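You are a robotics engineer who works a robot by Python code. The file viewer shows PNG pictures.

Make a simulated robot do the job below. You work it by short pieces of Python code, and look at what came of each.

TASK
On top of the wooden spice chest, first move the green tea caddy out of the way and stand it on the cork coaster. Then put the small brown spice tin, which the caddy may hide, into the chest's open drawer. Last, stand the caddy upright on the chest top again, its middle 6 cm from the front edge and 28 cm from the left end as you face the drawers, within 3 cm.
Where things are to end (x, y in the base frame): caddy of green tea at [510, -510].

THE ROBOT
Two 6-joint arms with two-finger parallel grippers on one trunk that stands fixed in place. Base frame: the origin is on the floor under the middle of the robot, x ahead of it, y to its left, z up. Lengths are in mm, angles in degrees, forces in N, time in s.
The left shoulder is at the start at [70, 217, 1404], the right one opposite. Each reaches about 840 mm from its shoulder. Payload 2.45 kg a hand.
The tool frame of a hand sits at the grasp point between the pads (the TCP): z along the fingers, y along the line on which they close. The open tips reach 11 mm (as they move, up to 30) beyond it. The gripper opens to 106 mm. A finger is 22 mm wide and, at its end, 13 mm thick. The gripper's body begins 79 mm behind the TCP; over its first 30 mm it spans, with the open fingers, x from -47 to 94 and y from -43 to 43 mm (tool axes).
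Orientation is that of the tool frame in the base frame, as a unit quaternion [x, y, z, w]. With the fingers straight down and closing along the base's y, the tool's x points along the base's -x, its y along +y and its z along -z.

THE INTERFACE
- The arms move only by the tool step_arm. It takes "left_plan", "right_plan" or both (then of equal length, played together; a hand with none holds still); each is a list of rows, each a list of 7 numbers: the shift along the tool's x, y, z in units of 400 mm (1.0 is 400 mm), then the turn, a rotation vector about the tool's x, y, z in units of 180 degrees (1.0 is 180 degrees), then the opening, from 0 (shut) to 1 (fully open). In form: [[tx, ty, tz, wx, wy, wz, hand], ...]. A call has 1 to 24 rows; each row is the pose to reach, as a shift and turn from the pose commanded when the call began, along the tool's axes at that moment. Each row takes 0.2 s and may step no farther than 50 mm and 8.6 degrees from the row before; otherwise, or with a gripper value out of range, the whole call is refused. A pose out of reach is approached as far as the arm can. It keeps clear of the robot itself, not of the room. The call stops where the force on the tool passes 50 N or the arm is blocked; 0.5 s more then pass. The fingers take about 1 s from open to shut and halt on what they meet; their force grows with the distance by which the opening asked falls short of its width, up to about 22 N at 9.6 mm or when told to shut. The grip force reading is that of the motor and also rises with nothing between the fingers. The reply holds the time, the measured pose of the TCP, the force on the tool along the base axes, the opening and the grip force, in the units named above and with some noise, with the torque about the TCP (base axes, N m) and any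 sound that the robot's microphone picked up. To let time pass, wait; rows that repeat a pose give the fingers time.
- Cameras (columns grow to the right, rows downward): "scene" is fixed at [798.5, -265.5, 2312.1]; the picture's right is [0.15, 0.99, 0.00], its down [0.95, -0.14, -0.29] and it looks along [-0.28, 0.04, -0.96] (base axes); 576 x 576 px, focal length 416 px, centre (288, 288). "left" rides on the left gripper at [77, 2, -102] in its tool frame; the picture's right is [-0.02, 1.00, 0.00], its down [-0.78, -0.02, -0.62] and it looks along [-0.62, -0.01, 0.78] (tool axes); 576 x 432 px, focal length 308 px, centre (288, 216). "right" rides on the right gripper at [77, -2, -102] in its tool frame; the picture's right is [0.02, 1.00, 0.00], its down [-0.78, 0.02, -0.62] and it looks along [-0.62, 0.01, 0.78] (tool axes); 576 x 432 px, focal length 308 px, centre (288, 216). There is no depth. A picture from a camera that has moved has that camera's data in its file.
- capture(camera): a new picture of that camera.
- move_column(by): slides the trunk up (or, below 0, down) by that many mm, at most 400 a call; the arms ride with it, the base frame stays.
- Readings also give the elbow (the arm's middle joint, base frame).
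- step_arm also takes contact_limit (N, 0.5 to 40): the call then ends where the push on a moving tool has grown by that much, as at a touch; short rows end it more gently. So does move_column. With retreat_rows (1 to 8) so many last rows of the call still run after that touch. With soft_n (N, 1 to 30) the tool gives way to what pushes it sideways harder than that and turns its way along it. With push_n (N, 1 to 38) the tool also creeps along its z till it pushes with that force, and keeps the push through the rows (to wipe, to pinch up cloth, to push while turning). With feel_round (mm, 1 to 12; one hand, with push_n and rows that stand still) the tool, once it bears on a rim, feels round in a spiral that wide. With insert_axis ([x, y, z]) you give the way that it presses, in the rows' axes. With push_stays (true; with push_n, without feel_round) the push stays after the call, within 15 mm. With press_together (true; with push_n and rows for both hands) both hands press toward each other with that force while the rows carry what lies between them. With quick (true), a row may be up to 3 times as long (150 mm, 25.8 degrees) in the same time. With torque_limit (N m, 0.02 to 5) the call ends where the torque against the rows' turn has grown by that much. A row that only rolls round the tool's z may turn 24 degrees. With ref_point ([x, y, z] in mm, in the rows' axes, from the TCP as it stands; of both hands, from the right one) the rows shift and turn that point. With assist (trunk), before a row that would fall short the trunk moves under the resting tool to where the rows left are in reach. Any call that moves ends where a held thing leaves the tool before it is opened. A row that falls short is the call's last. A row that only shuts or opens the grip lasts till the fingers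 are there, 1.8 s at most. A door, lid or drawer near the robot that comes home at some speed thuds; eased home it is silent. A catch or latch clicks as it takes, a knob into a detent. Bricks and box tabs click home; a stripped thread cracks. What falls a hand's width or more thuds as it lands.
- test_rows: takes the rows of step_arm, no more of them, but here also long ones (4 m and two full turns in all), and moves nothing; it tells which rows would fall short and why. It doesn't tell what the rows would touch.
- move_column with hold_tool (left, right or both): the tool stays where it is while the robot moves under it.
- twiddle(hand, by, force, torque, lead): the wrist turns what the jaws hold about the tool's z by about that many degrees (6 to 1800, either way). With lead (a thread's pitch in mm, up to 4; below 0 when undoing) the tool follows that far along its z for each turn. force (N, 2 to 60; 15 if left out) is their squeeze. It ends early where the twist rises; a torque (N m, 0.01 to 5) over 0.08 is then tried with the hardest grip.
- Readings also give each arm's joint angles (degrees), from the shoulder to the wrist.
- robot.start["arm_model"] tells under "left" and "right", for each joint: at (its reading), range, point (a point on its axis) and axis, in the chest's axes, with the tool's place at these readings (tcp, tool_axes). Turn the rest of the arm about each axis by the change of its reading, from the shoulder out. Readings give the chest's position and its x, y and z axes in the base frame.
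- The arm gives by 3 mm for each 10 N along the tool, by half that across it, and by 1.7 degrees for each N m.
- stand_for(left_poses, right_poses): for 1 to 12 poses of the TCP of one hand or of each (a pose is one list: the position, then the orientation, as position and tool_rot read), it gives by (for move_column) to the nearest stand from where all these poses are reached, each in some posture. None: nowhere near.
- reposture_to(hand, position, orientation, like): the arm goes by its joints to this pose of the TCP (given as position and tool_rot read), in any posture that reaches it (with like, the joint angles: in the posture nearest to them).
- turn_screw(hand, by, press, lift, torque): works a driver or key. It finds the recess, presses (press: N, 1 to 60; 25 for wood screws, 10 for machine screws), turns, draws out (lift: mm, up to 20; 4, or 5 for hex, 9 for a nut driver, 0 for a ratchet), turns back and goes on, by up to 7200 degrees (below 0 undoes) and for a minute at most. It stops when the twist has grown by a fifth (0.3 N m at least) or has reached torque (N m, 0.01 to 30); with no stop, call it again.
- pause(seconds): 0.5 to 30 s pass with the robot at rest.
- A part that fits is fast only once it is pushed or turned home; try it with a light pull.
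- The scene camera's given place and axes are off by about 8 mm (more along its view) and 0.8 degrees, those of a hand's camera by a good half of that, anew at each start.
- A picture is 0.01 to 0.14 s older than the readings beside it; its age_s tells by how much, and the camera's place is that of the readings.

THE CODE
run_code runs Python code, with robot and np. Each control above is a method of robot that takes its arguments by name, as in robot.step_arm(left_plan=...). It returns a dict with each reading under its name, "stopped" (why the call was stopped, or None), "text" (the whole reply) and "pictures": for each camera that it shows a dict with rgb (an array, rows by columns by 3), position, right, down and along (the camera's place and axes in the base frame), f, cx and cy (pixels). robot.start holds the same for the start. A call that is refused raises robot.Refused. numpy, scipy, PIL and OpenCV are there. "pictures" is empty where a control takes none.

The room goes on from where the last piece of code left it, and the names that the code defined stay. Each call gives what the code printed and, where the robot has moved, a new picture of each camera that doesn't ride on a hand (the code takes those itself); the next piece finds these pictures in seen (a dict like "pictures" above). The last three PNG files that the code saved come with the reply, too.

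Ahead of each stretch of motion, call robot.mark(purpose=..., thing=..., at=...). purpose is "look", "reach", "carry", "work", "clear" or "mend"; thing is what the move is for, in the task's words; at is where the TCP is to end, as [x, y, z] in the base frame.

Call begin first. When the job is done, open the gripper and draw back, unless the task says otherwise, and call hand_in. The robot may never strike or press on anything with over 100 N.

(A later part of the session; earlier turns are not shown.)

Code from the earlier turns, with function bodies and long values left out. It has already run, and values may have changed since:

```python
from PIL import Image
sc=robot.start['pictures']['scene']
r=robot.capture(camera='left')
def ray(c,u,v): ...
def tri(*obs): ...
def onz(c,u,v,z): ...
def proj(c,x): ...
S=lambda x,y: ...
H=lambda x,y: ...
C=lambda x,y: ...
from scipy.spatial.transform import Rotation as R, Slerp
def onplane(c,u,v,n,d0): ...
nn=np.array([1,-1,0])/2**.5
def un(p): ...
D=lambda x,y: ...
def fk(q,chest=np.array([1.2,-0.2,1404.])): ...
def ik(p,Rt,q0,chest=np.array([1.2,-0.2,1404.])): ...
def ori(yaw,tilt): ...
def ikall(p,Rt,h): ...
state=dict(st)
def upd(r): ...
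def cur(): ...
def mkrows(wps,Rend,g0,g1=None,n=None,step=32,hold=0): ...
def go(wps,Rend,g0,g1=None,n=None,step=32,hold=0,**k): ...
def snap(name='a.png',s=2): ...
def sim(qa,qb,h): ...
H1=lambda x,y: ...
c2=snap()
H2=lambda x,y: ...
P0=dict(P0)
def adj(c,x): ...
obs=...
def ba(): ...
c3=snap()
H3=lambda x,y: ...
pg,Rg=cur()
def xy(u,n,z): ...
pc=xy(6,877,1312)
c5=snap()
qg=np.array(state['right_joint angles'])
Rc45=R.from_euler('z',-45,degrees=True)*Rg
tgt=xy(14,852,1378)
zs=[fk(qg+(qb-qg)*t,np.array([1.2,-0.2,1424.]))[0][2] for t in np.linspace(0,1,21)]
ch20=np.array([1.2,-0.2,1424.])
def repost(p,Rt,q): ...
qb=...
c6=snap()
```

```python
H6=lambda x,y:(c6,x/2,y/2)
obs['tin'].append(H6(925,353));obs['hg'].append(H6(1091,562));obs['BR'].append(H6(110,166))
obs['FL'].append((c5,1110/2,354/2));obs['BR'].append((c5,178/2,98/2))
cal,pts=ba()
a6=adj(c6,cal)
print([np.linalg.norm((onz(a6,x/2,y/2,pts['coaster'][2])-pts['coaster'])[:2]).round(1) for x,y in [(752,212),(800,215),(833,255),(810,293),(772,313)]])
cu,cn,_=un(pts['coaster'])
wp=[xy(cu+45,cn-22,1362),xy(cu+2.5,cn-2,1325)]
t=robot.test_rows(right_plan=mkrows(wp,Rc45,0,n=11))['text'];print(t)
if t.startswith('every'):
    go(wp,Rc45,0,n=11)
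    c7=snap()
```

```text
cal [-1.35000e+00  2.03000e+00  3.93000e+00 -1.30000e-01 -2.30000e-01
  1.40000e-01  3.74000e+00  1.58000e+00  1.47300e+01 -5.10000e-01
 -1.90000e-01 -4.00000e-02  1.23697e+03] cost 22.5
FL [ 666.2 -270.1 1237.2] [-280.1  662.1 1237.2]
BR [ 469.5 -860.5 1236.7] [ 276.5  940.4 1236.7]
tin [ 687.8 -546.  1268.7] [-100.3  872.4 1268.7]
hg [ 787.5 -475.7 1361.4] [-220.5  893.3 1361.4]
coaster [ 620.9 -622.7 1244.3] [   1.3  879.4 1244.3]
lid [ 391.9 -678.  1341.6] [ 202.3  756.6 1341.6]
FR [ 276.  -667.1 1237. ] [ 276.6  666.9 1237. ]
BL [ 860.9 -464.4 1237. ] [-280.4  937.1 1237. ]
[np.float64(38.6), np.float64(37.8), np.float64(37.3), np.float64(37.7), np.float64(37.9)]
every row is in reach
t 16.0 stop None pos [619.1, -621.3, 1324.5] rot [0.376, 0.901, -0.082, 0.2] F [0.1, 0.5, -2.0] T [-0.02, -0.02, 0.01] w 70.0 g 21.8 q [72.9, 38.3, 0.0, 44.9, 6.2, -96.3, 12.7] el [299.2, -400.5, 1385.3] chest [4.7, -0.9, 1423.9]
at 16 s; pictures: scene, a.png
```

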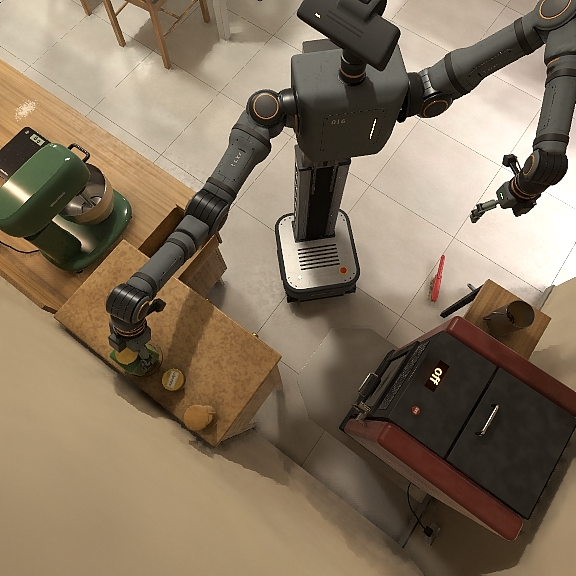

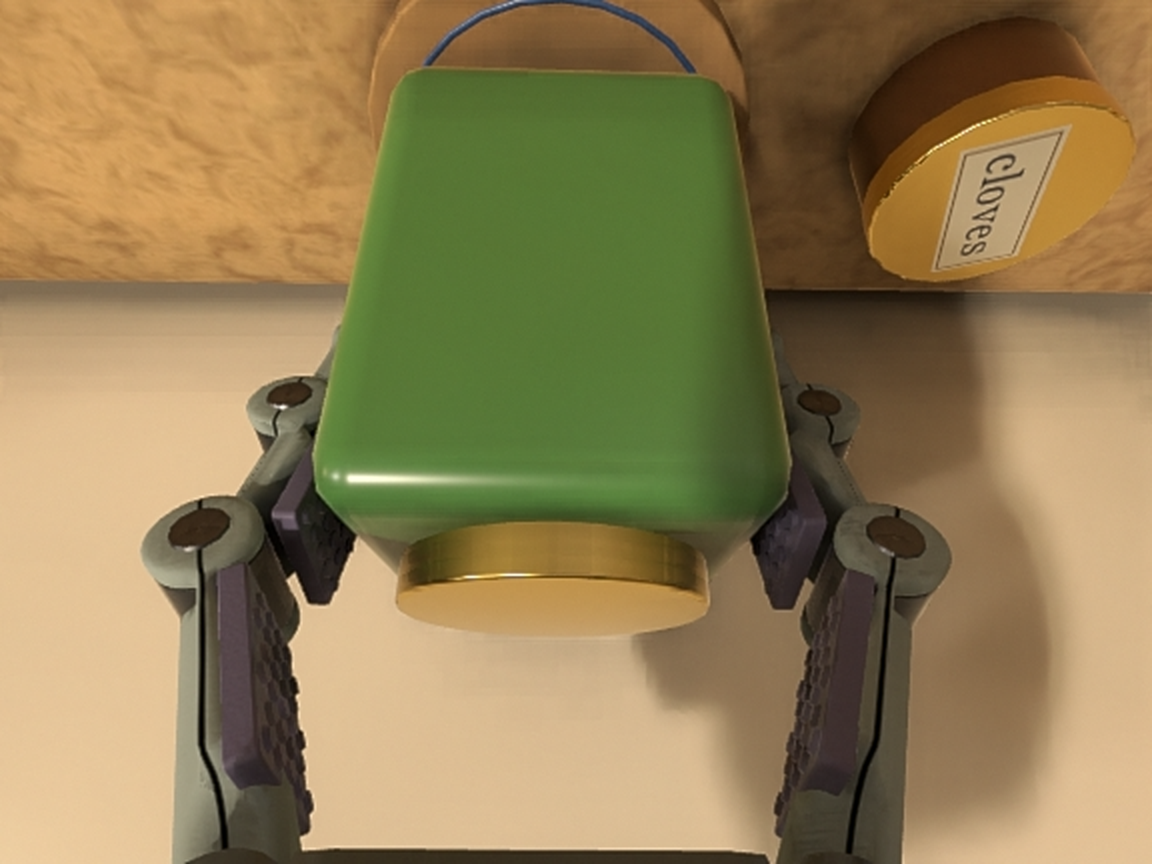

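```python
def circ(P):
    P=np.array(P)[:,:2];A=np.c_[2*P,np.ones(len(P))];s=np.linalg.lstsq(A,(P**2).sum(1),rcond=None)[0]
    return np.r_[s[:2],0],np.sqrt(s[2]+s[:2]@s[:2])
a7=adj(c7,cal)
cc,rr=circ([onz(a7,x/2,y/2,1244) for x,y in [(426,66),(470,22),(560,1),(650,27),(694,71)]]);print('ring',un(cc),rr,'tcp',un(cur()[0]))
for z in (1266,1269,1272):
    ct,rt=circ([onz(a7,x/2,y/2,z) for x,y in [(868,232),(900,178),(980,122),(1070,103),(1134,145),(1095,213),(1020,263),(945,281),(890,270)]]);print('tin',z,un(ct),rt)
print('caddy near edge',un(onz(a7,280,35,1237+19.7)))
p,_=cur()
if np.linalg.norm((cc-p)[:2])<7:
    go([p+[0,0,-17]],None,0,n=6,contact_limit=3)
    c8=snap()
```

```text
ring [  4.5 880.3   0. ] 39.64074682816204 tcp [   1.6  877.1 1324.5]
tin 1266 [-99.4 873.4   0. ] 27.092598590894475
tin 1269 [-96.7 870.6   0. ] 26.3778145837089
tin 1272 [-94.1 867.8   0. ] 25.67573058559389
caddy near edge [   4.2  847.3 1256.7]
t 17.9 stop stopped in row 6 (right hand): the force on the tool changed by as much as was asked; the commanded pose now lies on the row's line, as far along as the tool got pos [618.1, -622.2, 1311.3] rot [0.376, 0.901, -0.083, 0.2] F [0.0, -0.4, -0.4] T [0.02, 0.01, 0.01] w 70.0 g 22.0 q [70.9, 38.6, 0.0, 45.7, 7.4, -95.5, 13.2] el [300.4, -402.0, 1374.6] chest [4.3, -0.8, 1423.9]
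at 18 s; pictures: scene, a.png
```

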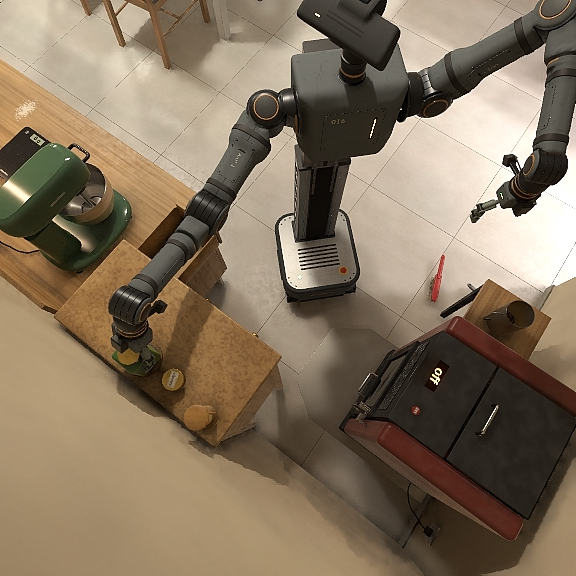

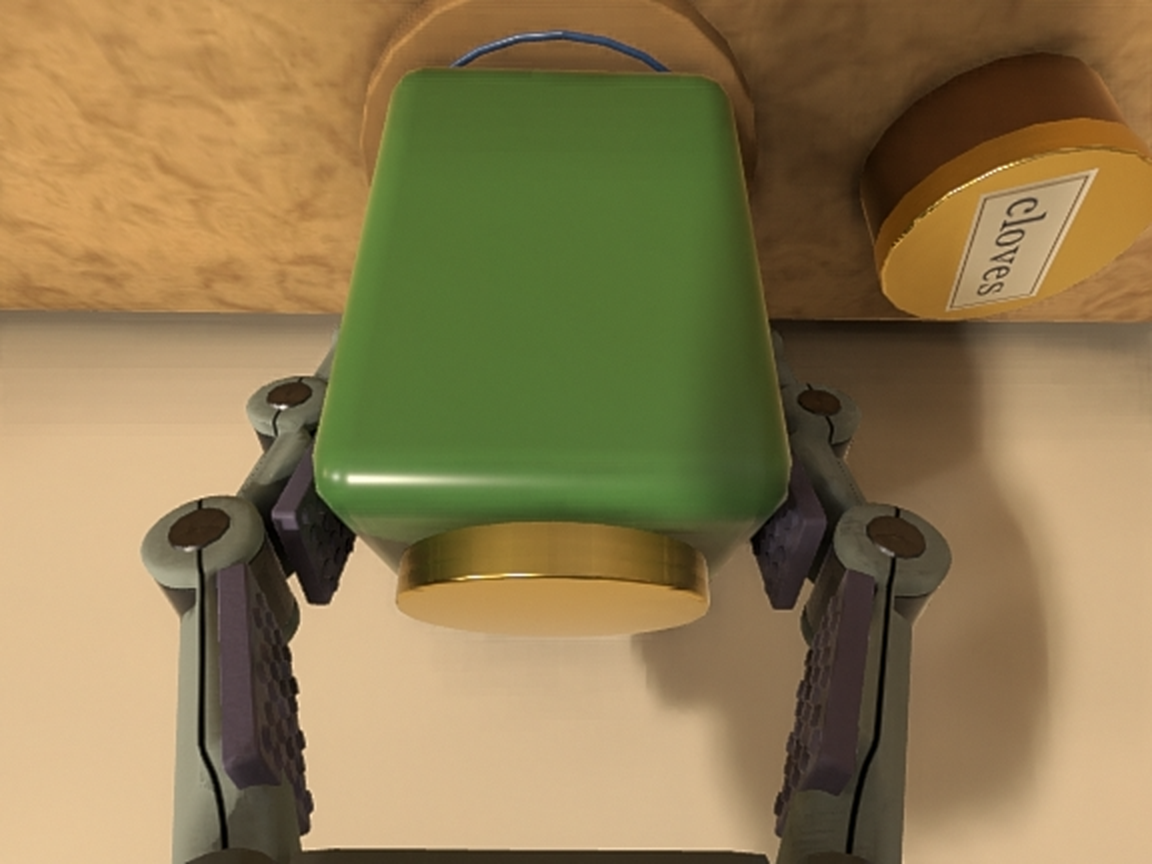

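```python
def tool_pt(c,x,y,xx=11):
    a=adj(c,cal);p,Rt=c['tcp'];ax=Rt.apply([1,0,0])
    return Rt.inv().apply(onplane(a,x/2,y/2,ax,ax@p+xx)-p).round(1)
for nm,px in dict(k1L=(289,394),k1Lo=(246,412),k1R=(820,402),k1Ro=(860,418),k2L=(199,529),k2Lo=(141,552),k2R=(895,537),k2Ro=(951,560),tipL=(338,326),tipR=(775,330),proxL=(173,730),proxR=(911,740)).items():
    print(nm,tool_pt(c8,*px),tool_pt(c8,*px,7))
for nm,px in dict(tipL=(290,353),tipR=(825,362),k2Lc=(0,610),k2Ro=(1160,645)).items(): print('open',nm,tool_pt(c3,*px))
obs['lab1']=[(c7,1069/2,126/2),(c8,1097/2,169/2),(c6,966/2,331/2)]
obs['lab2']=[(c7,932/2,271/2),(c8,946/2,311/2),(c6,884/2,375/2)]
obs['lab3']=[(c7,961/2,152/2),(c8,981/2,195/2),(c6,928/2,330/2)]
obs['lab4']=[(c7,1019/2,256/2),(c8,1040/2,297/2),(c6,920/2,376/2)]
obs['tin']+=[(c7,*proj(a7,ct*0+circ([onz(a7,x/2,y/2,1268) for x,y in [(868,232),(900,178),(980,122),(1070,103),(1134,145),(1095,213),(1020,263),(945,281),(890,270)]])[0]+[0,0,1268]))]
cal,pts=ba()
pcad,Rcad=cur()
for t in (23,25,27):
    print(t,ikall(xy(-99,868,1270),ori(-45,t),20))
```

```text
k1L [ 11.  -50.3  -7.7] [  7.  -53.5  -2.1]
k1Lo [ 10.9 -55.8 -13.3] [  7.  -59.2  -8.1]
k1R [11.  46.4 -8. ] [ 7.1 49.2 -2.4]
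k1Ro [ 11.   52.  -12.7] [ 7.  55.3 -7.4]
k2L [ 11.  -51.  -40.6] [  7.  -54.2 -37. ]
k2Lo [ 11.  -56.8 -44.8] [  7.  -60.3 -41.4]
k2R [ 11.   46.8 -40.6] [  7.   49.7 -37.1]
k2Ro [ 11.   52.8 -44.7] [  7.   56.1 -41.4]
tipL [ 11.  -49.   17.6] [  7.  -52.   24.7]
tipR [11.  44.9 18.7] [ 7.  47.7 25.9]
proxL [ 11.  -40.5 -68.5] [  7.  -43.1 -66.5]
proxR [ 11.   36.8 -69.1] [  6.9  39.  -67.2]
open tipL [ 10.9 -54.1   5.7]
open tipR [11.  50.4  5.1]
open k2Lc [ 11.  -67.6 -53.1]
open k2Ro [ 11.   70.5 -56.7]
cal [-7.10000e-01  2.18000e+00  4.16000e+00 -1.40000e-01 -6.00000e-02
  1.70000e-01  2.71000e+00  8.40000e-01  1.23000e+01 -4.90000e-01
 -1.40000e-01 -2.00000e-02  1.23575e+03] cost 29.7
FL [ 664.5 -270.5 1236. ] [-278.6  661.2 1236. ]
BR [ 468.4 -860.3 1235.5] [ 277.1  939.5 1235.5]
tin [ 685.3 -546.4 1267.3] [ -98.2  871.  1267.3]
hg [ 785.8 -475.9 1359.8] [-219.1  892.2 1359.8]
coaster [ 619.1 -622.7 1243. ] [   2.5  878.1 1243. ]
lid [ 390.7 -677.9 1340.9] [ 203.1  755.6 1340.9]
FR [ 274.5 -667.4 1235.8] [ 277.8  666.  1235.8]
BL [ 858.9 -464.5 1235.8] [-278.9  935.8 1235.8]
lab1 [ 670.  -529.4 1269.1] [ -99.5  848.1 1269.1]
lab2 [ 698.5 -563.9 1268.6] [ -95.1  892.6 1268.6]
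lab3 [ 660.9 -547.  1269.8] [ -80.5  854.1 1269.8]
lab4 [ 707.1 -545.6 1269.2] [-114.2  885.8 1269.2]
23 [(array([ 79.8,  26.4,   0. ,  25.4,  -3.2, -84.7,  19.5]), array([   8.8,  484.4, 1407.1]))]
25 [(array([ 75.1,  26.7,   0. ,  33.2,  -1.9, -86.3,  20.2]), array([  12. ,  483.3, 1385.4]))]
27 [(array([ 71.5,  27. ,   0. ,  38.8,  -1.1, -86.9,  20.9]), array([  15.5,  481.7, 1369. ]))]
at 18 s; pictures: none, as the robot has not moved
```

```python
L=lambda p:list(map(float,np.round(p,1)))
robot.mark(purpose='clear',thing='green tea caddy',at=L(xy(3,812,1328)))
upd(robot.step_arm(right_plan=[[0,0,0,0,0,0,0.87]]))
go([xy(3,812,1328)],None,0.87,n=4)
robot.mark(purpose='reach',thing='small brown spice tin',at=L(xy(-97.5,866,1272)))
go([xy(-60,811,1327),xy(-98,820,1320)],ori(-45,25),0.87,0.635,n=6)
c9=snap()
```

```text
t 18.7 stop None pos [618.3, -621.9, 1311.1] rot [0.377, 0.901, -0.083, 0.199] F [0.7, 0.6, -0.2] T [0.03, 0.02, 0.02] w 92.3 g 0.1 q [70.9, 38.6, 0.0, 45.5, 7.3, -95.4, 13.2] el [300.1, -401.1, 1378.4] chest [4.2, -0.6, 1423.9]
t 20.3 stop None pos [573.0, -576.9, 1327.5] rot [0.377, 0.901, -0.083, 0.2] F [0.4, -0.2, 1.1] T [0.01, 0.02, -0.02] w 92.3 g 0.0 q [55.9, 44.2, 0.0, 72.8, 19.4, -109.5, 22.6] el [262.0, -422.1, 1328.3] chest [4.2, -0.6, 1423.9]
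t 23.0 stop None pos [648.9, -510.0, 1320.7] rot [0.375, 0.902, -0.087, 0.197] F [0.4, -0.8, 0.1] T [0.03, 0.03, -0.01] w 67.1 g 0.0 q [66.4, 27.9, 0.0, 59.6, 1.6, -105.0, 22.3] el [322.3, -356.8, 1347.8] chest [2.9, -0.3, 1423.5]
at 23 s; pictures: scene, a.png
```

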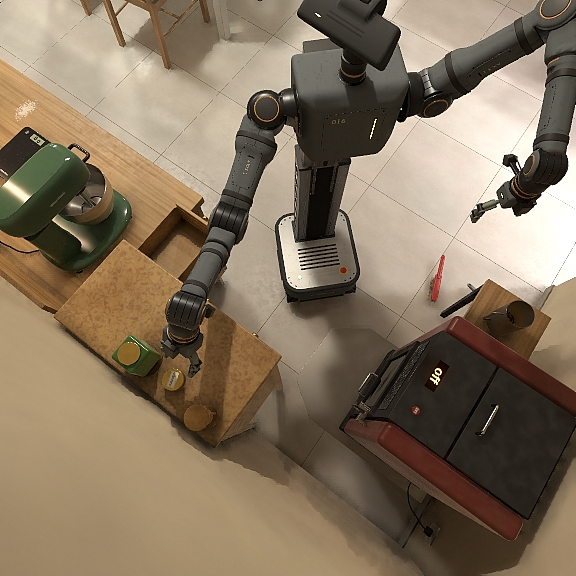

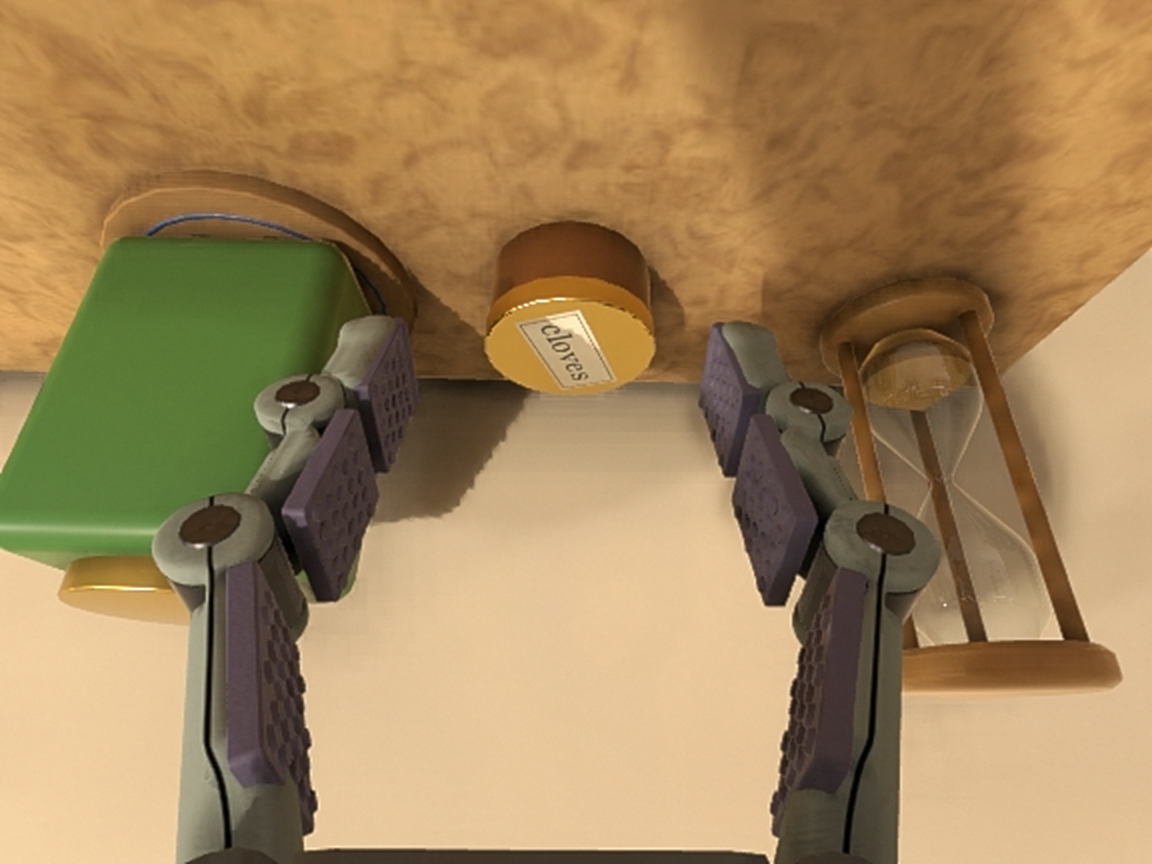

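```python
obs['lab1'].append((c9,579/2,310/2));obs['lab3'].append((c9,516/2,323/2));obs['lab2'].append((c9,562/2,388/2));obs['lab4'].append((c9,613/2,379/2))
cal,pts=ba()
a9=adj(c9,cal);zt=np.mean([pts['lab%d'%i][2] for i in (1,2,3,4)])
ct,rt=circ([onz(a9,x/2,y/2,zt) for x,y in [(485,343),(510,310),(570,298),(630,313),(656,348),(630,381),(570,394),(510,379)]]);print(un(ct),rt,zt)
print('caddy side',un(onz(a9,340/2,247/2,1245)),un(onz(a9,368/2,308/2,1245)))
tu,tn,_=un(ct)
assert abs(tu+98)<4 and abs(tn-870)<5
pt=xy(tu,tn-4.5,1272.5)
robot.mark(purpose='reach',thing='small brown spice tin',at=L(pt))
go([xy(tu,tn-24,1300),pt],ori(-45,25),0.635,n=8)
c10=snap()
```

```text
cal [-5.60000e-01  2.09000e+00  4.41000e+00 -1.60000e-01 -7.00000e-02
  1.20000e-01  2.59000e+00  9.60000e-01  1.21800e+01 -4.80000e-01
 -1.30000e-01  2.00000e-02  1.23557e+03] cost 32.2
FL [ 664.2 -270.3 1235.8] [-278.6  660.8 1235.8]
BR [ 468.5 -860.2 1235.3] [ 277.   939.5 1235.3]
tin [ 685.1 -546.3 1267.2] [ -98.2  870.8 1267.2]
hg [ 785.7 -475.6 1359.6] [-219.3  891.9 1359.6]
coaster [ 619.1 -622.5 1242.8] [   2.4  878.  1242.8]
lid [ 390.7 -677.9 1340.6] [ 203.1  755.6 1340.6]
FR [ 274.4 -667.4 1235.6] [ 277.9  666.  1235.6]
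BL [ 858.8 -464.1 1235.6] [-279.   935.4 1235.6]
lab1 [ 669.5 -529.4 1269.2] [ -99.1  847.7 1269.2]
lab2 [ 696.9 -563.7 1269.2] [ -94.2  891.4 1269.2]
lab3 [ 661.3 -547.  1269.2] [ -80.9  854.4 1269.2]
lab4 [ 703.  -545.5 1271.2] [-111.4  882.8 1271.2]
[-96.8 868.2   0. ] 26.127282839268002 1269.7072937621592
caddy side [ -26.6  850.9 1245. ] [ -26.6  880.3 1245. ]
t 25.4 stop None pos [678.9, -543.4, 1272.5] rot [0.374, 0.902, -0.08, 0.2] F [0.5, -0.2, 0.6] T [0.02, -0.03, -0.03] w 67.1 g 0.1 q [71.3, 28.0, 0.0, 40.8, 0.7, -90.3, 20.4] el [328.4, -355.5, 1365.6] chest [3.1, -0.3, 1423.5]
at 25 s; pictures: scene, a.png
```

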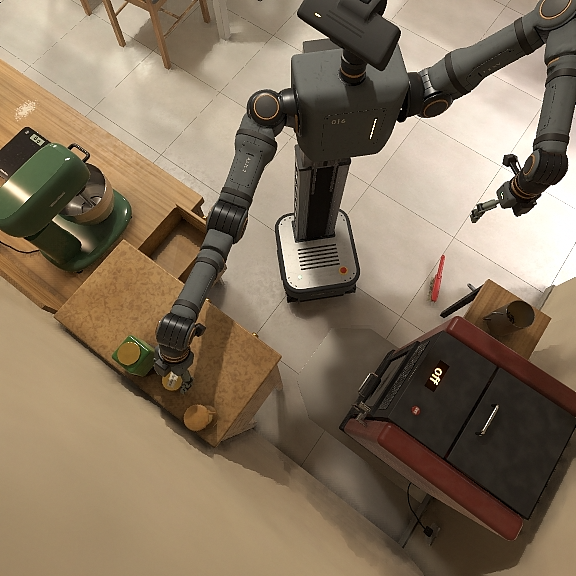

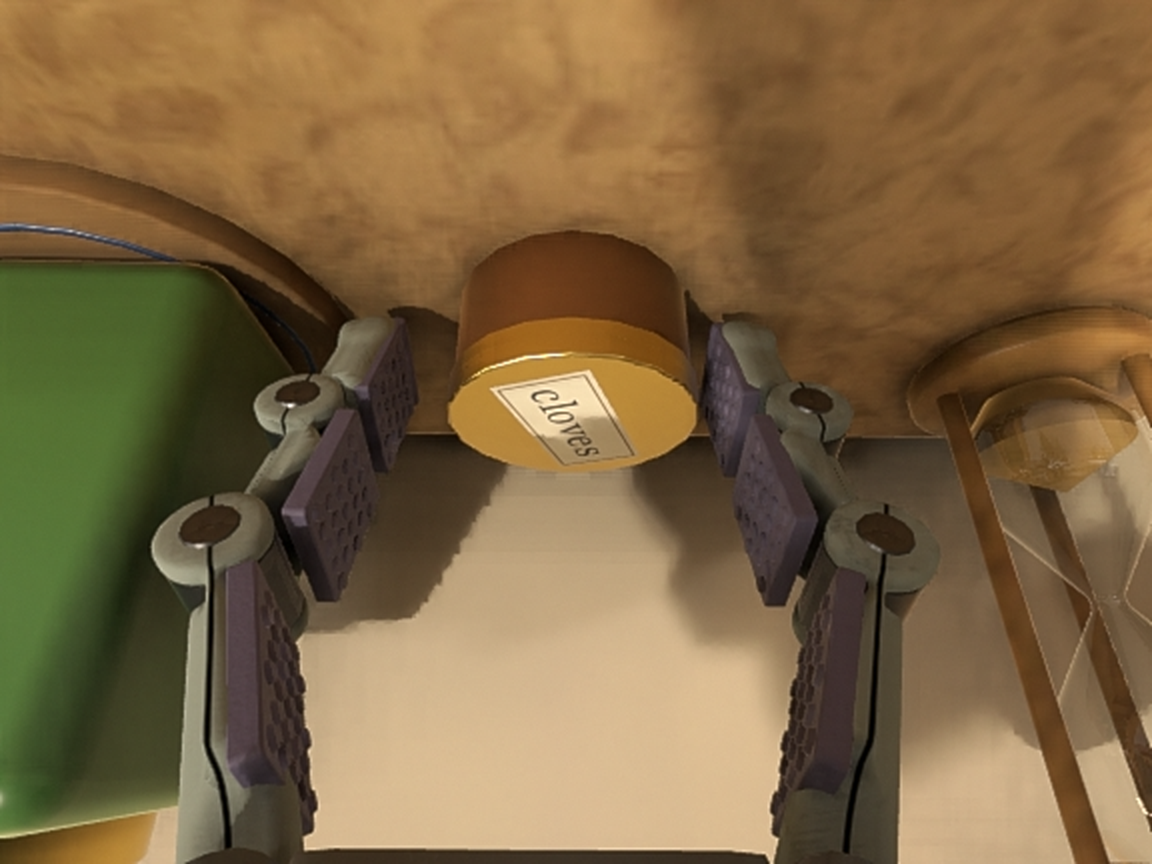

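```python
upd(robot.step_arm(right_plan=[[0,0,0,0,0,0,0.0]]))
c11=snap()
ptin,Rtin=cur()
asc=adj(sc,cal)
DA=lambda x,y:(asc,125+x/10,195+y/10)
a0=adj(P0,cal);a2=adj(c2,cal)
# left side wall of the drawer: top edge seen by three views
for z in (1200,1208,1216):
    print(z,'scene L',un(onz(*DA(530,830),z)),un(onz(*DA(890,392),z)),'hand0',un(onz(a0,742/4,372/4,z)),un(onz(a0,1040/4,0,z)),'hand2',un(onz(a2,857/2,103/2,z)),un(onz(a2,1028/2,0,z)))
    print('   R',un(onz(*DA(132,540),z)),un(onz(*DA(510,122),z)),'front',un(onz(*DA(508,92),z+8)),un(onz(*DA(905,372),z+8)),un(onz(*DA(924,348),z+8)),'edge',un(onz(*DA(330,690),1236)))
for z in (1130,1140): print('floor',z,un(onz(*DA(578,236),z)),un(onz(*DA(245,615),z)),un(onz(*DA(850,425),z)))
print('knobs',[un(onplane(a0,p[0]/2,p[1]/2,nn,645)) for p in [(518,248),(528,199)]],un(onz(*DA(806,235),1172)))
for nm,p,y in [('front',xy(160,548,1172),-45),('mid',xy(160,580,1172),-45),('back',xy(160,615,1172),-45),('back',xy(160,610,1172),-70),('mid',xy(160,590,1172),-90),('mid',xy(160,580,1172),-135),('mid',xy(160,590,1172),0)]:
    for h in (-250,-300,-330,-360,-400):
        for q,el in ikall(p,ori(y,25),h): print(nm,y,h,q,el)
```

```text
t 26.5 stop None pos [678.2, -543.2, 1273.1] rot [0.374, 0.902, -0.08, 0.199] F [0.3, 0.7, -0.2] T [0.02, -0.04, 0.03] w 53.1 g 22.3 q [71.3, 27.9, 0.0, 41.0, 0.6, -90.6, 20.4] el [328.4, -355.5, 1365.6] chest [3.1, -0.2, 1423.5]
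1200 scene L [  94.1  655.6 1200. ] [  97.7  490.4 1200. ] hand0 [  94.6  668.5 1200. ] [  95.1  541.4 1200. ] hand2 [ 103.8  663.8 1200. ] [ 101.8  603.  1200. ]
   R [ 245.4  657.4 1200. ] [ 245.2  490.4 1200. ] front [ 247.7  485.1 1208. ] [  94.8  484.8 1208. ] [  95.1  475.7 1208. ] edge [ 150.6  660.9 1236. ]
1208 scene L [  90.8  656.2 1208. ] [  94.3  492.4 1208. ] hand0 [  94.6  665.  1208. ] [  95.1  540.7 1208. ] hand2 [ 110.6  662.7 1208. ] [ 108.7  603.9 1208. ]
   R [ 240.9  658.1 1208. ] [ 240.7  492.3 1208. ] front [ 243.2  487.1 1216. ] [  91.4  486.8 1216. ] [  91.7  477.7 1216. ] edge [ 150.6  660.9 1236. ]
1216 scene L [  87.4  656.9 1216. ] [  90.9  494.2 1216. ] hand0 [  94.5  661.5 1216. ] [  95.   539.9 1216. ] hand2 [ 117.4  661.6 1216. ] [ 115.5  604.9 1216. ]
   R [ 236.5  658.8 1216. ] [ 236.2  494.2 1216. ] front [ 238.7  489.  1224. ] [  87.9  488.7 1224. ] [  88.3  479.6 1224. ] edge [ 150.6  660.9 1236. ]
floor 1130 [ 240.6  491.4 1130. ] [ 239.6  649.1 1130. ] [ 130.2  490.  1130. ]
floor 1140 [ 235.4  493.6 1140. ] [ 234.4  649.9 1140. ] [ 126.   492.3 1140. ]
knobs [array([   3.4,  645. , 1169.2]), array([   2.4,  645. , 1066.3])] [ 163.1  459.1 1172. ]
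front -45 -400 [  43.3  127.4    0.    99.1  111.8 -110.9   43.4] [ 344.4  296.2 1156.3]
mid -45 -400 [  38.   127.5    0.    93.9  110.3 -107.6   39.9] [ 334.1  306.  1165.5]
back -45 -360 [  40.3  115.1    0.    95.8   98.6 -110.3   41.4] [ 337.1  350.3 1160. ]
back -45 -400 [  31.3  128.6    0.    87.5  110.2 -103.4   35.8] [ 319.6  315.5 1178.5]
back -70 -360 [  30.7  124.6    0.    95.9  101.7 -108.8   65.3] [ 321.   331.6 1204.9]
back -70 -400 [  24.6  134.7    0.    87.7  109.9 -105.2   59.5] [ 297.   308.3 1207.2]
mid -90 -360 [  25.8  130.3    0.    96.3  105.5 -111.8   85.1] [ 305.7  321.5 1230.7]
mid -90 -400 [  21.   138.9    0.    88.1  111.7 -109.8   78.8] [ 280.5  302.4 1224.5]
mid 0 -400 [  40.7  120.     0.    83.7  118.3 -108.9   -5.8] [ 339.8  331.  1136.6]
at 27 s; pictures: scene, a.png
```

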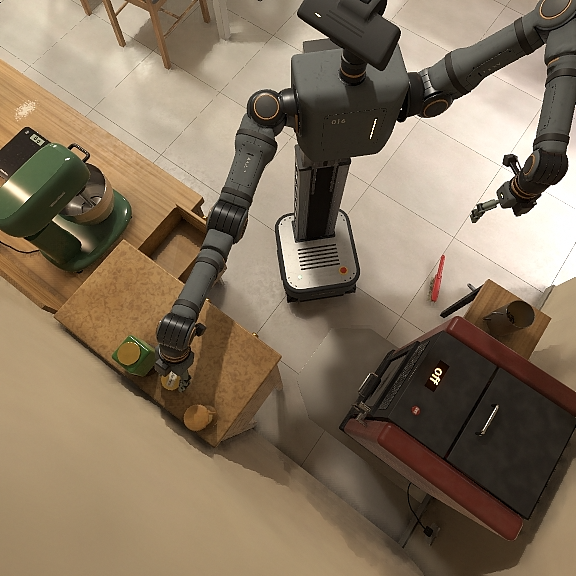

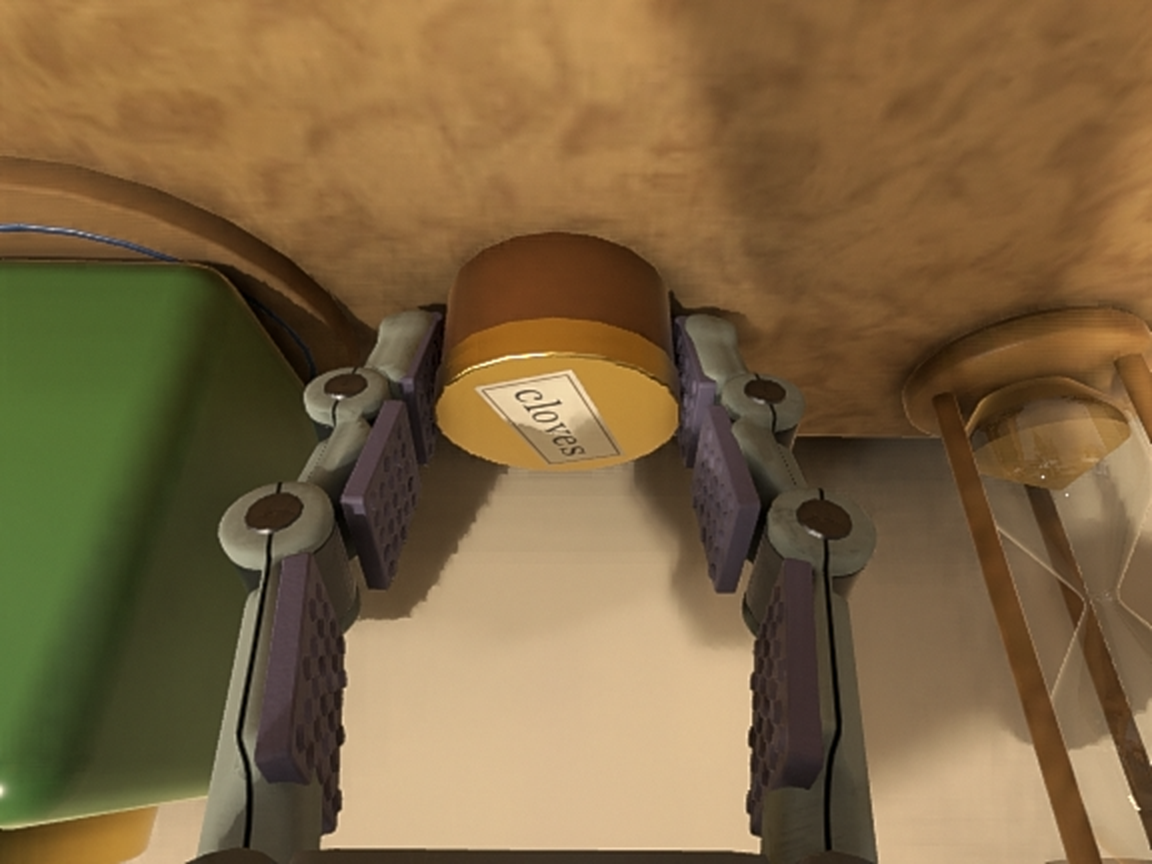

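```python
for u_,n_,z_ in [(-95,800,1310),(-30,790,1320),(30,790,1335),(60,780,1345),(80,785,1360),(90,780,1370),(110,770,1400),(125,760,1410),(130,760,1425)]:
    print((u_,n_,z_),[(list(map(float,q)),list(map(float,e))) for q,e in ikall(xy(u_,n_,z_),Rtin,20)])
for h in (-100,-150,-180): print(h,ikall(xy(125,760,1410),Rtin,h))
for rel in (140,150,160,180,200,230,260): print('rel',rel,ikall(xy(170,570,1163),Rtin,1163-rel-1404))
wp=[xy(-97,850,1290),xy(-92,803,1310),xy(-30,790,1325),xy(80,785,1360)]
print(robot.test_rows(right_plan=mkrows(wp,Rtin,0,n=13))['text'])
qa=[q for q,_ in ikall(wp[-1],Rtin,20) if q[1]<90][0];qb=[q for q,_ in ikall(xy(125,760,1410),Rtin,20) if q[1]>90][0];sim(qa,qb,20)
```

```text
(-95, 800, 1310) [([61.0, 28.8, 0.0, 66.5, 4.8, -107.1, 24.5], [34.4, 474.6, 1324.5])]
(-30, 790, 1320) [([-30.8, 140.1, 0.0, 76.6, 125.8, -50.7, 45.2], [139.2, 437.0, 1605.9]), ([54.0, 39.9, 0.0, 76.6, 17.0, -111.4, 25.6], [96.5, 479.7, 1314.7])]
(30, 790, 1335) [([-20.4, 128.8, 0.0, 79.7, 114.1, -57.1, 43.7], [203.2, 431.0, 1589.3]), ([50.0, 51.2, 0.0, 79.7, 28.9, -111.4, 26.2], [154.0, 480.2, 1327.7])]
(60, 780, 1345) [([-11.1, 120.8, 0.0, 83.2, 104.8, -63.7, 44.1], [244.3, 423.5, 1568.6]), ([45.6, 59.2, 0.0, 83.2, 38.3, -110.9, 28.9], [193.6, 474.2, 1339.4])]
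(80, 785, 1360) [([-8.0, 118.7, 0.0, 80.9, 103.8, -66.9, 40.7], [254.6, 420.8, 1562.1]), ([47.7, 61.3, 0.0, 80.9, 39.2, -111.2, 26.3], [200.2, 475.2, 1350.6])]
(90, 780, 1370) [([-3.9, 116.2, 0.0, 81.7, 101.0, -70.4, 40.3], [266.4, 417.5, 1553.8]), ([47.4, 63.8, 0.0, 81.7, 41.8, -111.8, 26.7], [210.7, 473.1, 1357.7])]
(110, 770, 1400) [([3.9, 113.5, 0.0, 81.8, 97.8, -77.4, 38.2], [282.6, 409.6, 1545.1]), ([50.5, 66.6, 0.0, 81.8, 43.5, -115.0, 25.2], [219.8, 472.7, 1372.5])]
(125, 760, 1410) [([11.9, 108.0, 0.0, 83.5, 91.6, -84.2, 37.6], [297.8, 408.7, 1520.7]), ([47.9, 72.0, 0.0, 83.5, 50.0, -114.3, 27.1], [242.4, 464.1, 1385.1])]
(130, 760, 1425) [([11.1, 110.9, 0.0, 81.6, 94.7, -83.9, 36.0], [295.2, 404.2, 1534.5])]
-100 [(array([ -1.8, 132. ,   0. ,  64.1, 119.4, -82.8,  24.6]), array([ 235.9,  383.1, 1502.8]))]
-150 [(array([ -8.6, 138.8,   0. ,  50.6, 128.4, -87.3,  17.3]), array([ 199.1,  384.3, 1471.7]))]
-180 [(array([-14.7, 142.4,   0. ,  38.9, 133.7, -91.8,  11.9]), array([ 170.7,  392.3, 1445.4]))]
rel 140 []
rel 150 [(array([  45.8,  118.8,    0. ,   98.8,  103.8, -114.6,   43.1]), array([ 347.2,  327.8, 1134.7]))]
rel 160 [(array([  43.3,  122.8,    0. ,   96.7,  106.8, -112.2,   41.5]), array([ 344.6,  315.4, 1141.1]))]
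rel 180 [(array([  38.9,  129.2,    0. ,   92.4,  111.8, -109. ,   38.3]), array([ 335.1,  297.2, 1148.4]))]
rel 200 [(array([  35.1,  134.4,    0. ,   87.7,  116. , -107.2,   35. ]), array([ 322.7,  284.2, 1150.8]))]
rel 230 [(array([  29.8,  140.5,    0. ,   80.1,  121.1, -106.4,   30.2]), array([ 301.3,  272.6, 1147.5]))]
rel 260 [(array([  24.5,  145.4,    0. ,   71.4,  125.2, -107.3,   25.2]), array([ 277.2,  268. , 1138.7]))]
every row is in reach
   [  79.7  784.9 1360.1] tilt 0.0 el [ 200.2  475.2 1350.6]
   [ 101.4  785.9 1357.5] tilt 0.2 el [ 227.1  466.9 1360.8]
   [ 119.5  785.  1358.8] tilt 0.4 el [ 250.8  457.8 1375.3]
   [ 133.3  782.7 1363.4] tilt 0.6 el [ 270.7  448.4 1393.7]
   [ 142.3  779.3 1370.7] tilt 0.7 el [ 286.2  439.1 1415.3]
   [ 146.1  775.2 1379.8] tilt 0.7 el [ 296.9  430.2 1439.6]
   [ 144.5  770.5 1389.9] tilt 0.6 el [ 302.5  422.  1465.8]
   [ 137.4  765.4 1400.1] tilt 0.3 el [ 302.8  414.8 1493.2]
   [ 124.8  759.9 1409.5] tilt 0.1 el [ 297.8  408.7 1520.7]
at 27 s; pictures: scene
```

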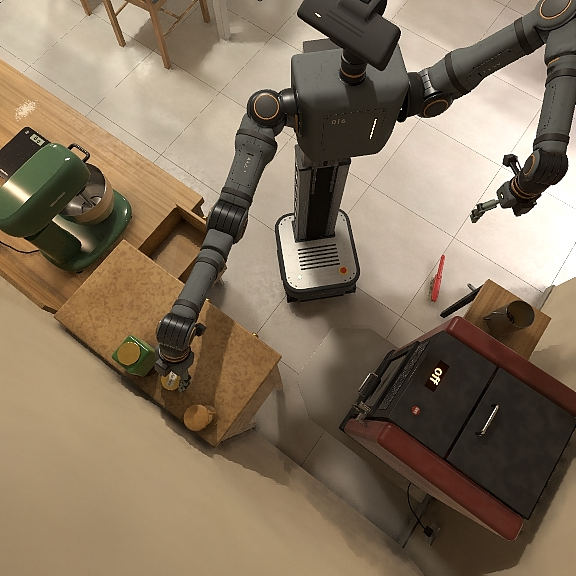

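```python
pd=xy(170,570,1163)
robot.mark(purpose='carry',thing='small brown spice tin',at=L(pd))
r=go(wp,Rtin,0,n=13)
c12=snap('b.png',1)
assert r['stopped'] is None and 50<r['right_width']<56
try:
    repost(xy(125,760,1410),Rtin,qb)
except robot.Refused as e: print(e)
c13=snap()
```

```text
t 29.7 stop None pos [499.5, -612.1, 1359.6] rot [0.373, 0.902, -0.079, 0.201] F [-0.4, 0.5, 0.1] T [0.0, 0.02, -0.01] w 53.1 g 22.1 q [46.7, 62.8, 0.0, 82.1, 41.1, -110.8, 27.4] el [189.2, -481.8, 1354.4] chest [3.3, -1.1, 1423.0]
t 32.7 stop None pos [448.6, -626.4, 1410.8] rot [0.376, 0.902, -0.08, 0.199] F [0.0, 0.1, 0.0] T [-0.01, 0.0, 0.05] w 53.1 g 21.3 q [14.4, 106.4, 0.0, 84.4, 89.7, -86.3, 37.9] el [77.3, -502.8, 1514.3] chest [2.9, -1.0, 1422.9]
at 33 s; pictures: scene, b.png, a.png
```

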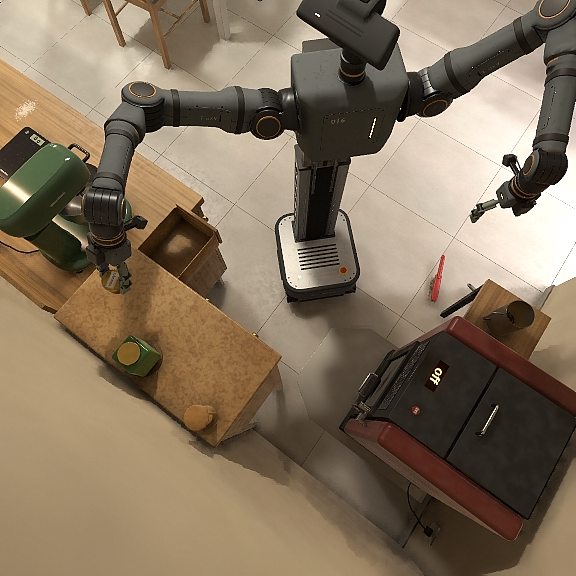

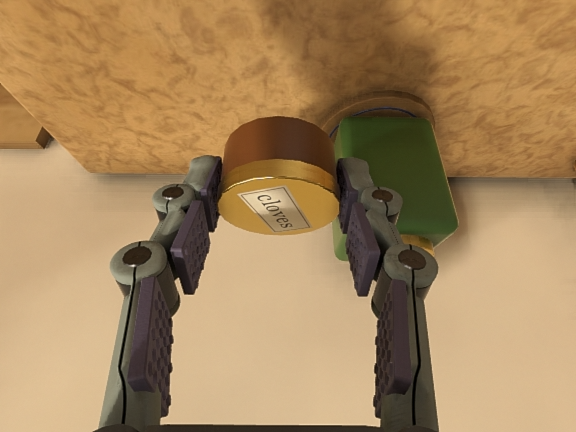

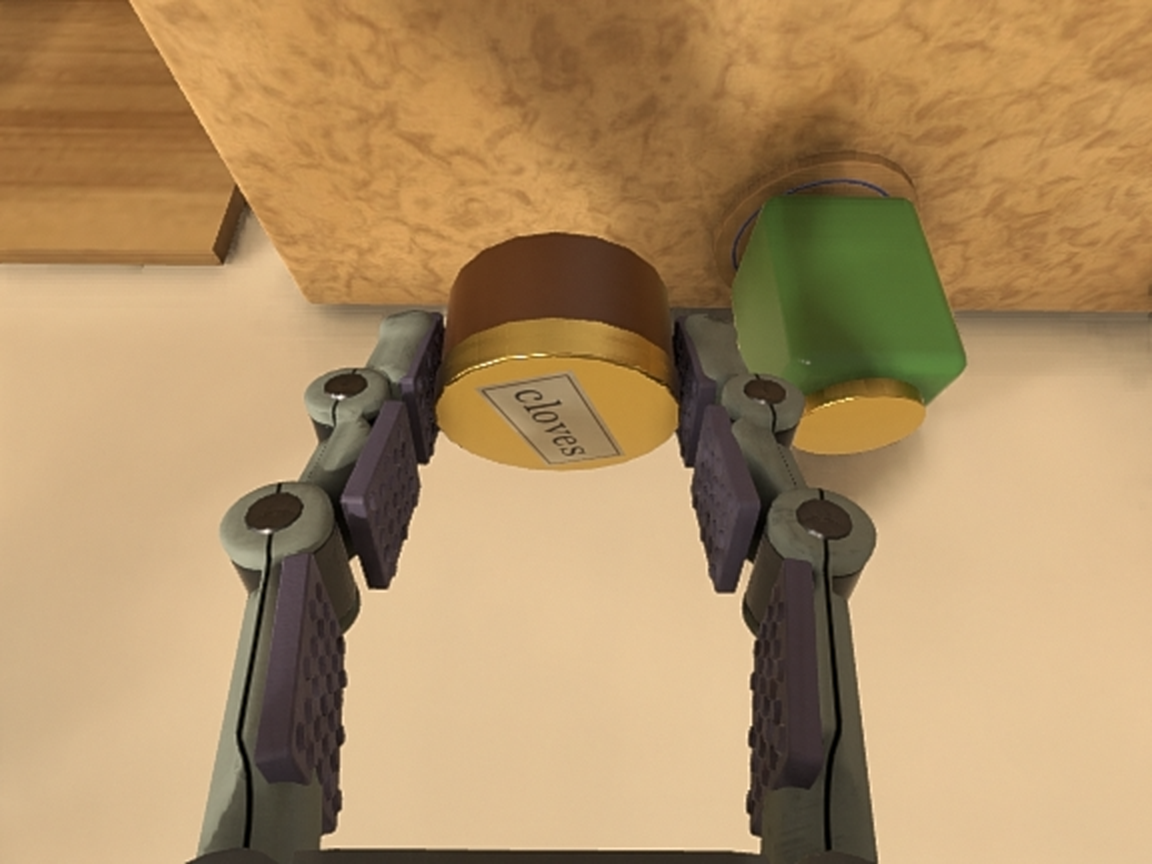

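```python
r=upd(robot.move_column(by=-195,hold_tool='right'))
zh=state['chest position'][2]+184
wp=[xy(170,570,zh)]
t=robot.test_rows(right_plan=mkrows(wp,Rtin,0))['text'];print(t)
if t.startswith('every'):
    go(wp,Rtin,0)
c14=snap()
```

```text
t 36.2 stop None pos [450.2, -624.2, 1411.7] rot [0.375, 0.902, -0.08, 0.2] F [-0.7, 0.0, -0.3] T [0.03, 0.01, -0.03] w 53.1 g 21.3 q [-11.9, 141.7, 0.0, 42.5, 132.1, -91.1, 13.5] el [147.4, -398.4, 1447.6] chest [2.8, -0.6, 1229.8]
every row is in reach
t 39.4 stop None pos [280.7, -525.6, 1412.0] rot [0.375, 0.902, -0.08, 0.199] F [0.4, 0.0, 0.5] T [0.0, 0.01, 0.01] w 53.1 g 22.0 q [39.0, 130.1, 0.0, 91.5, 112.4, -109.3, 37.6] el [-27.1, -443.8, 1397.2] chest [1.2, 0.1, 1228.5]
at 39 s; pictures: scene, a.png
```

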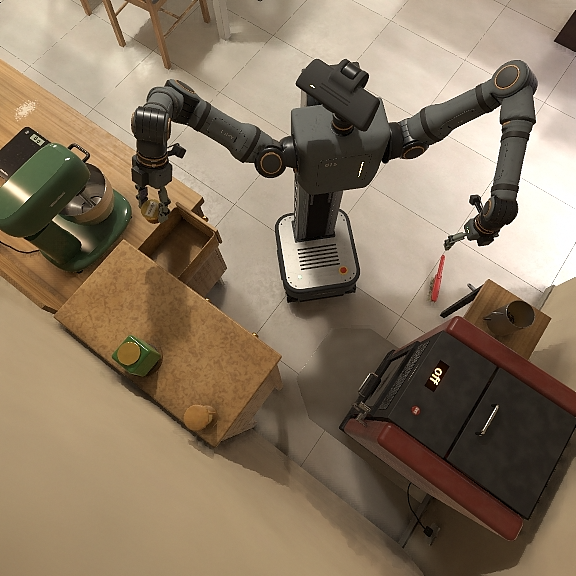

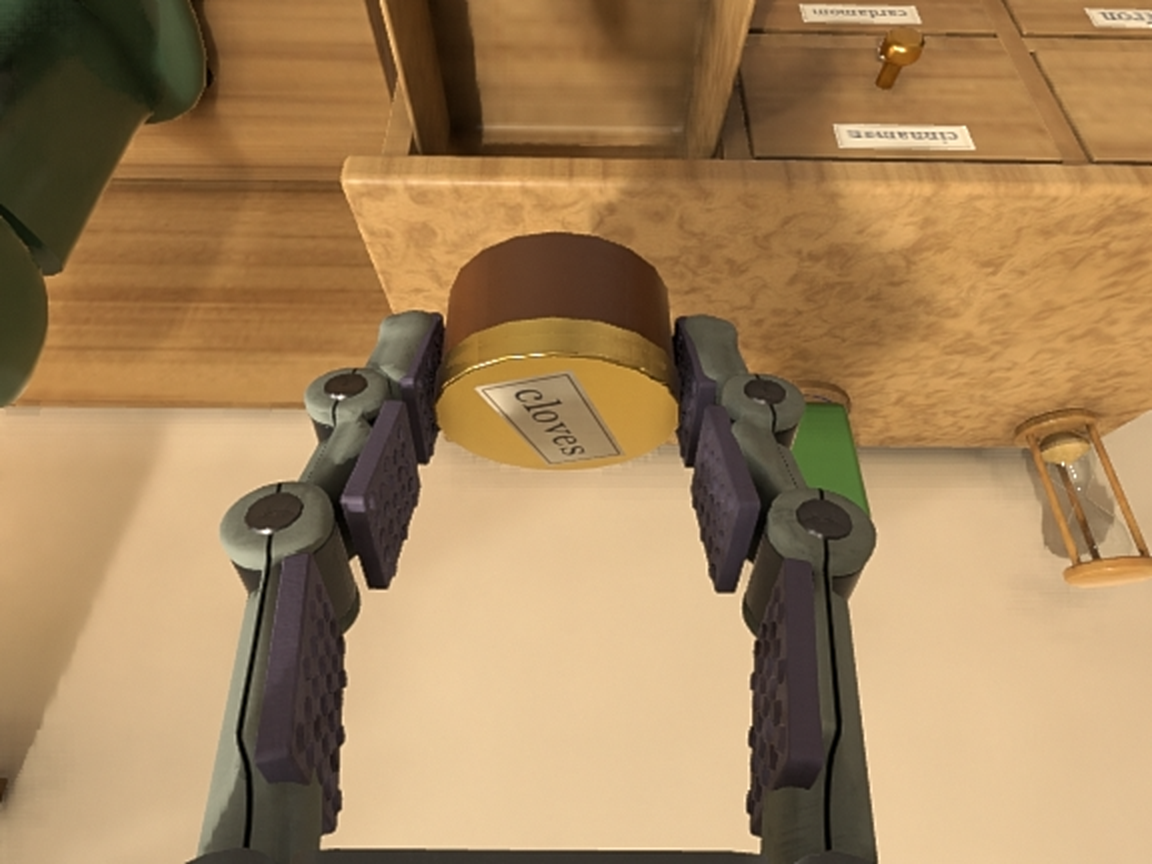

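```python
a14=adj(c14,cal)
print('tcp',un(cur()[0]),'walls',un(onz(a14,420/2,153/2,1198)),un(onz(a14,710/2,157/2,1198)),'FR',un(onz(a14,342/2,178/2,1235)))
for z in (1120,1130): print('floor',un(onz(a14,450/2,128/2,z)),un(onz(a14,686/2,130/2,z)))
upd(robot.move_column(by=-160))
c15=snap()
scn=robot.capture(camera='scene')['pictures']['scene']
Image.fromarray(scn['rgb']).crop((115,175,240,300)).resize((1000,1000),Image.BICUBIC).save('b.png')
```

```text
tcp [ 173.2  570.1 1412. ] walls [ 247.   678.9 1198. ] [  96.9  678.5 1198. ] FR [ 275.6  663.4 1235. ]
floor [ 246.1  722.8 1120. ] [  95.5  721.5 1120. ]
floor [ 243.8  715.3 1130. ] [  97.7  714.  1130. ]
t 41.9 stop None pos [281.0, -524.2, 1252.6] rot [0.375, 0.902, -0.08, 0.2] F [-0.1, 0.1, -1.3] T [0.0, -0.02, -0.01] w 53.1 g 21.8 q [39.0, 130.1, 0.0, 91.5, 112.4, -109.3, 37.5] el [-27.4, -443.4, 1236.0] chest [2.2, 0.6, 1069.9]
at 42 s; pictures: scene, a.png, b.png
```

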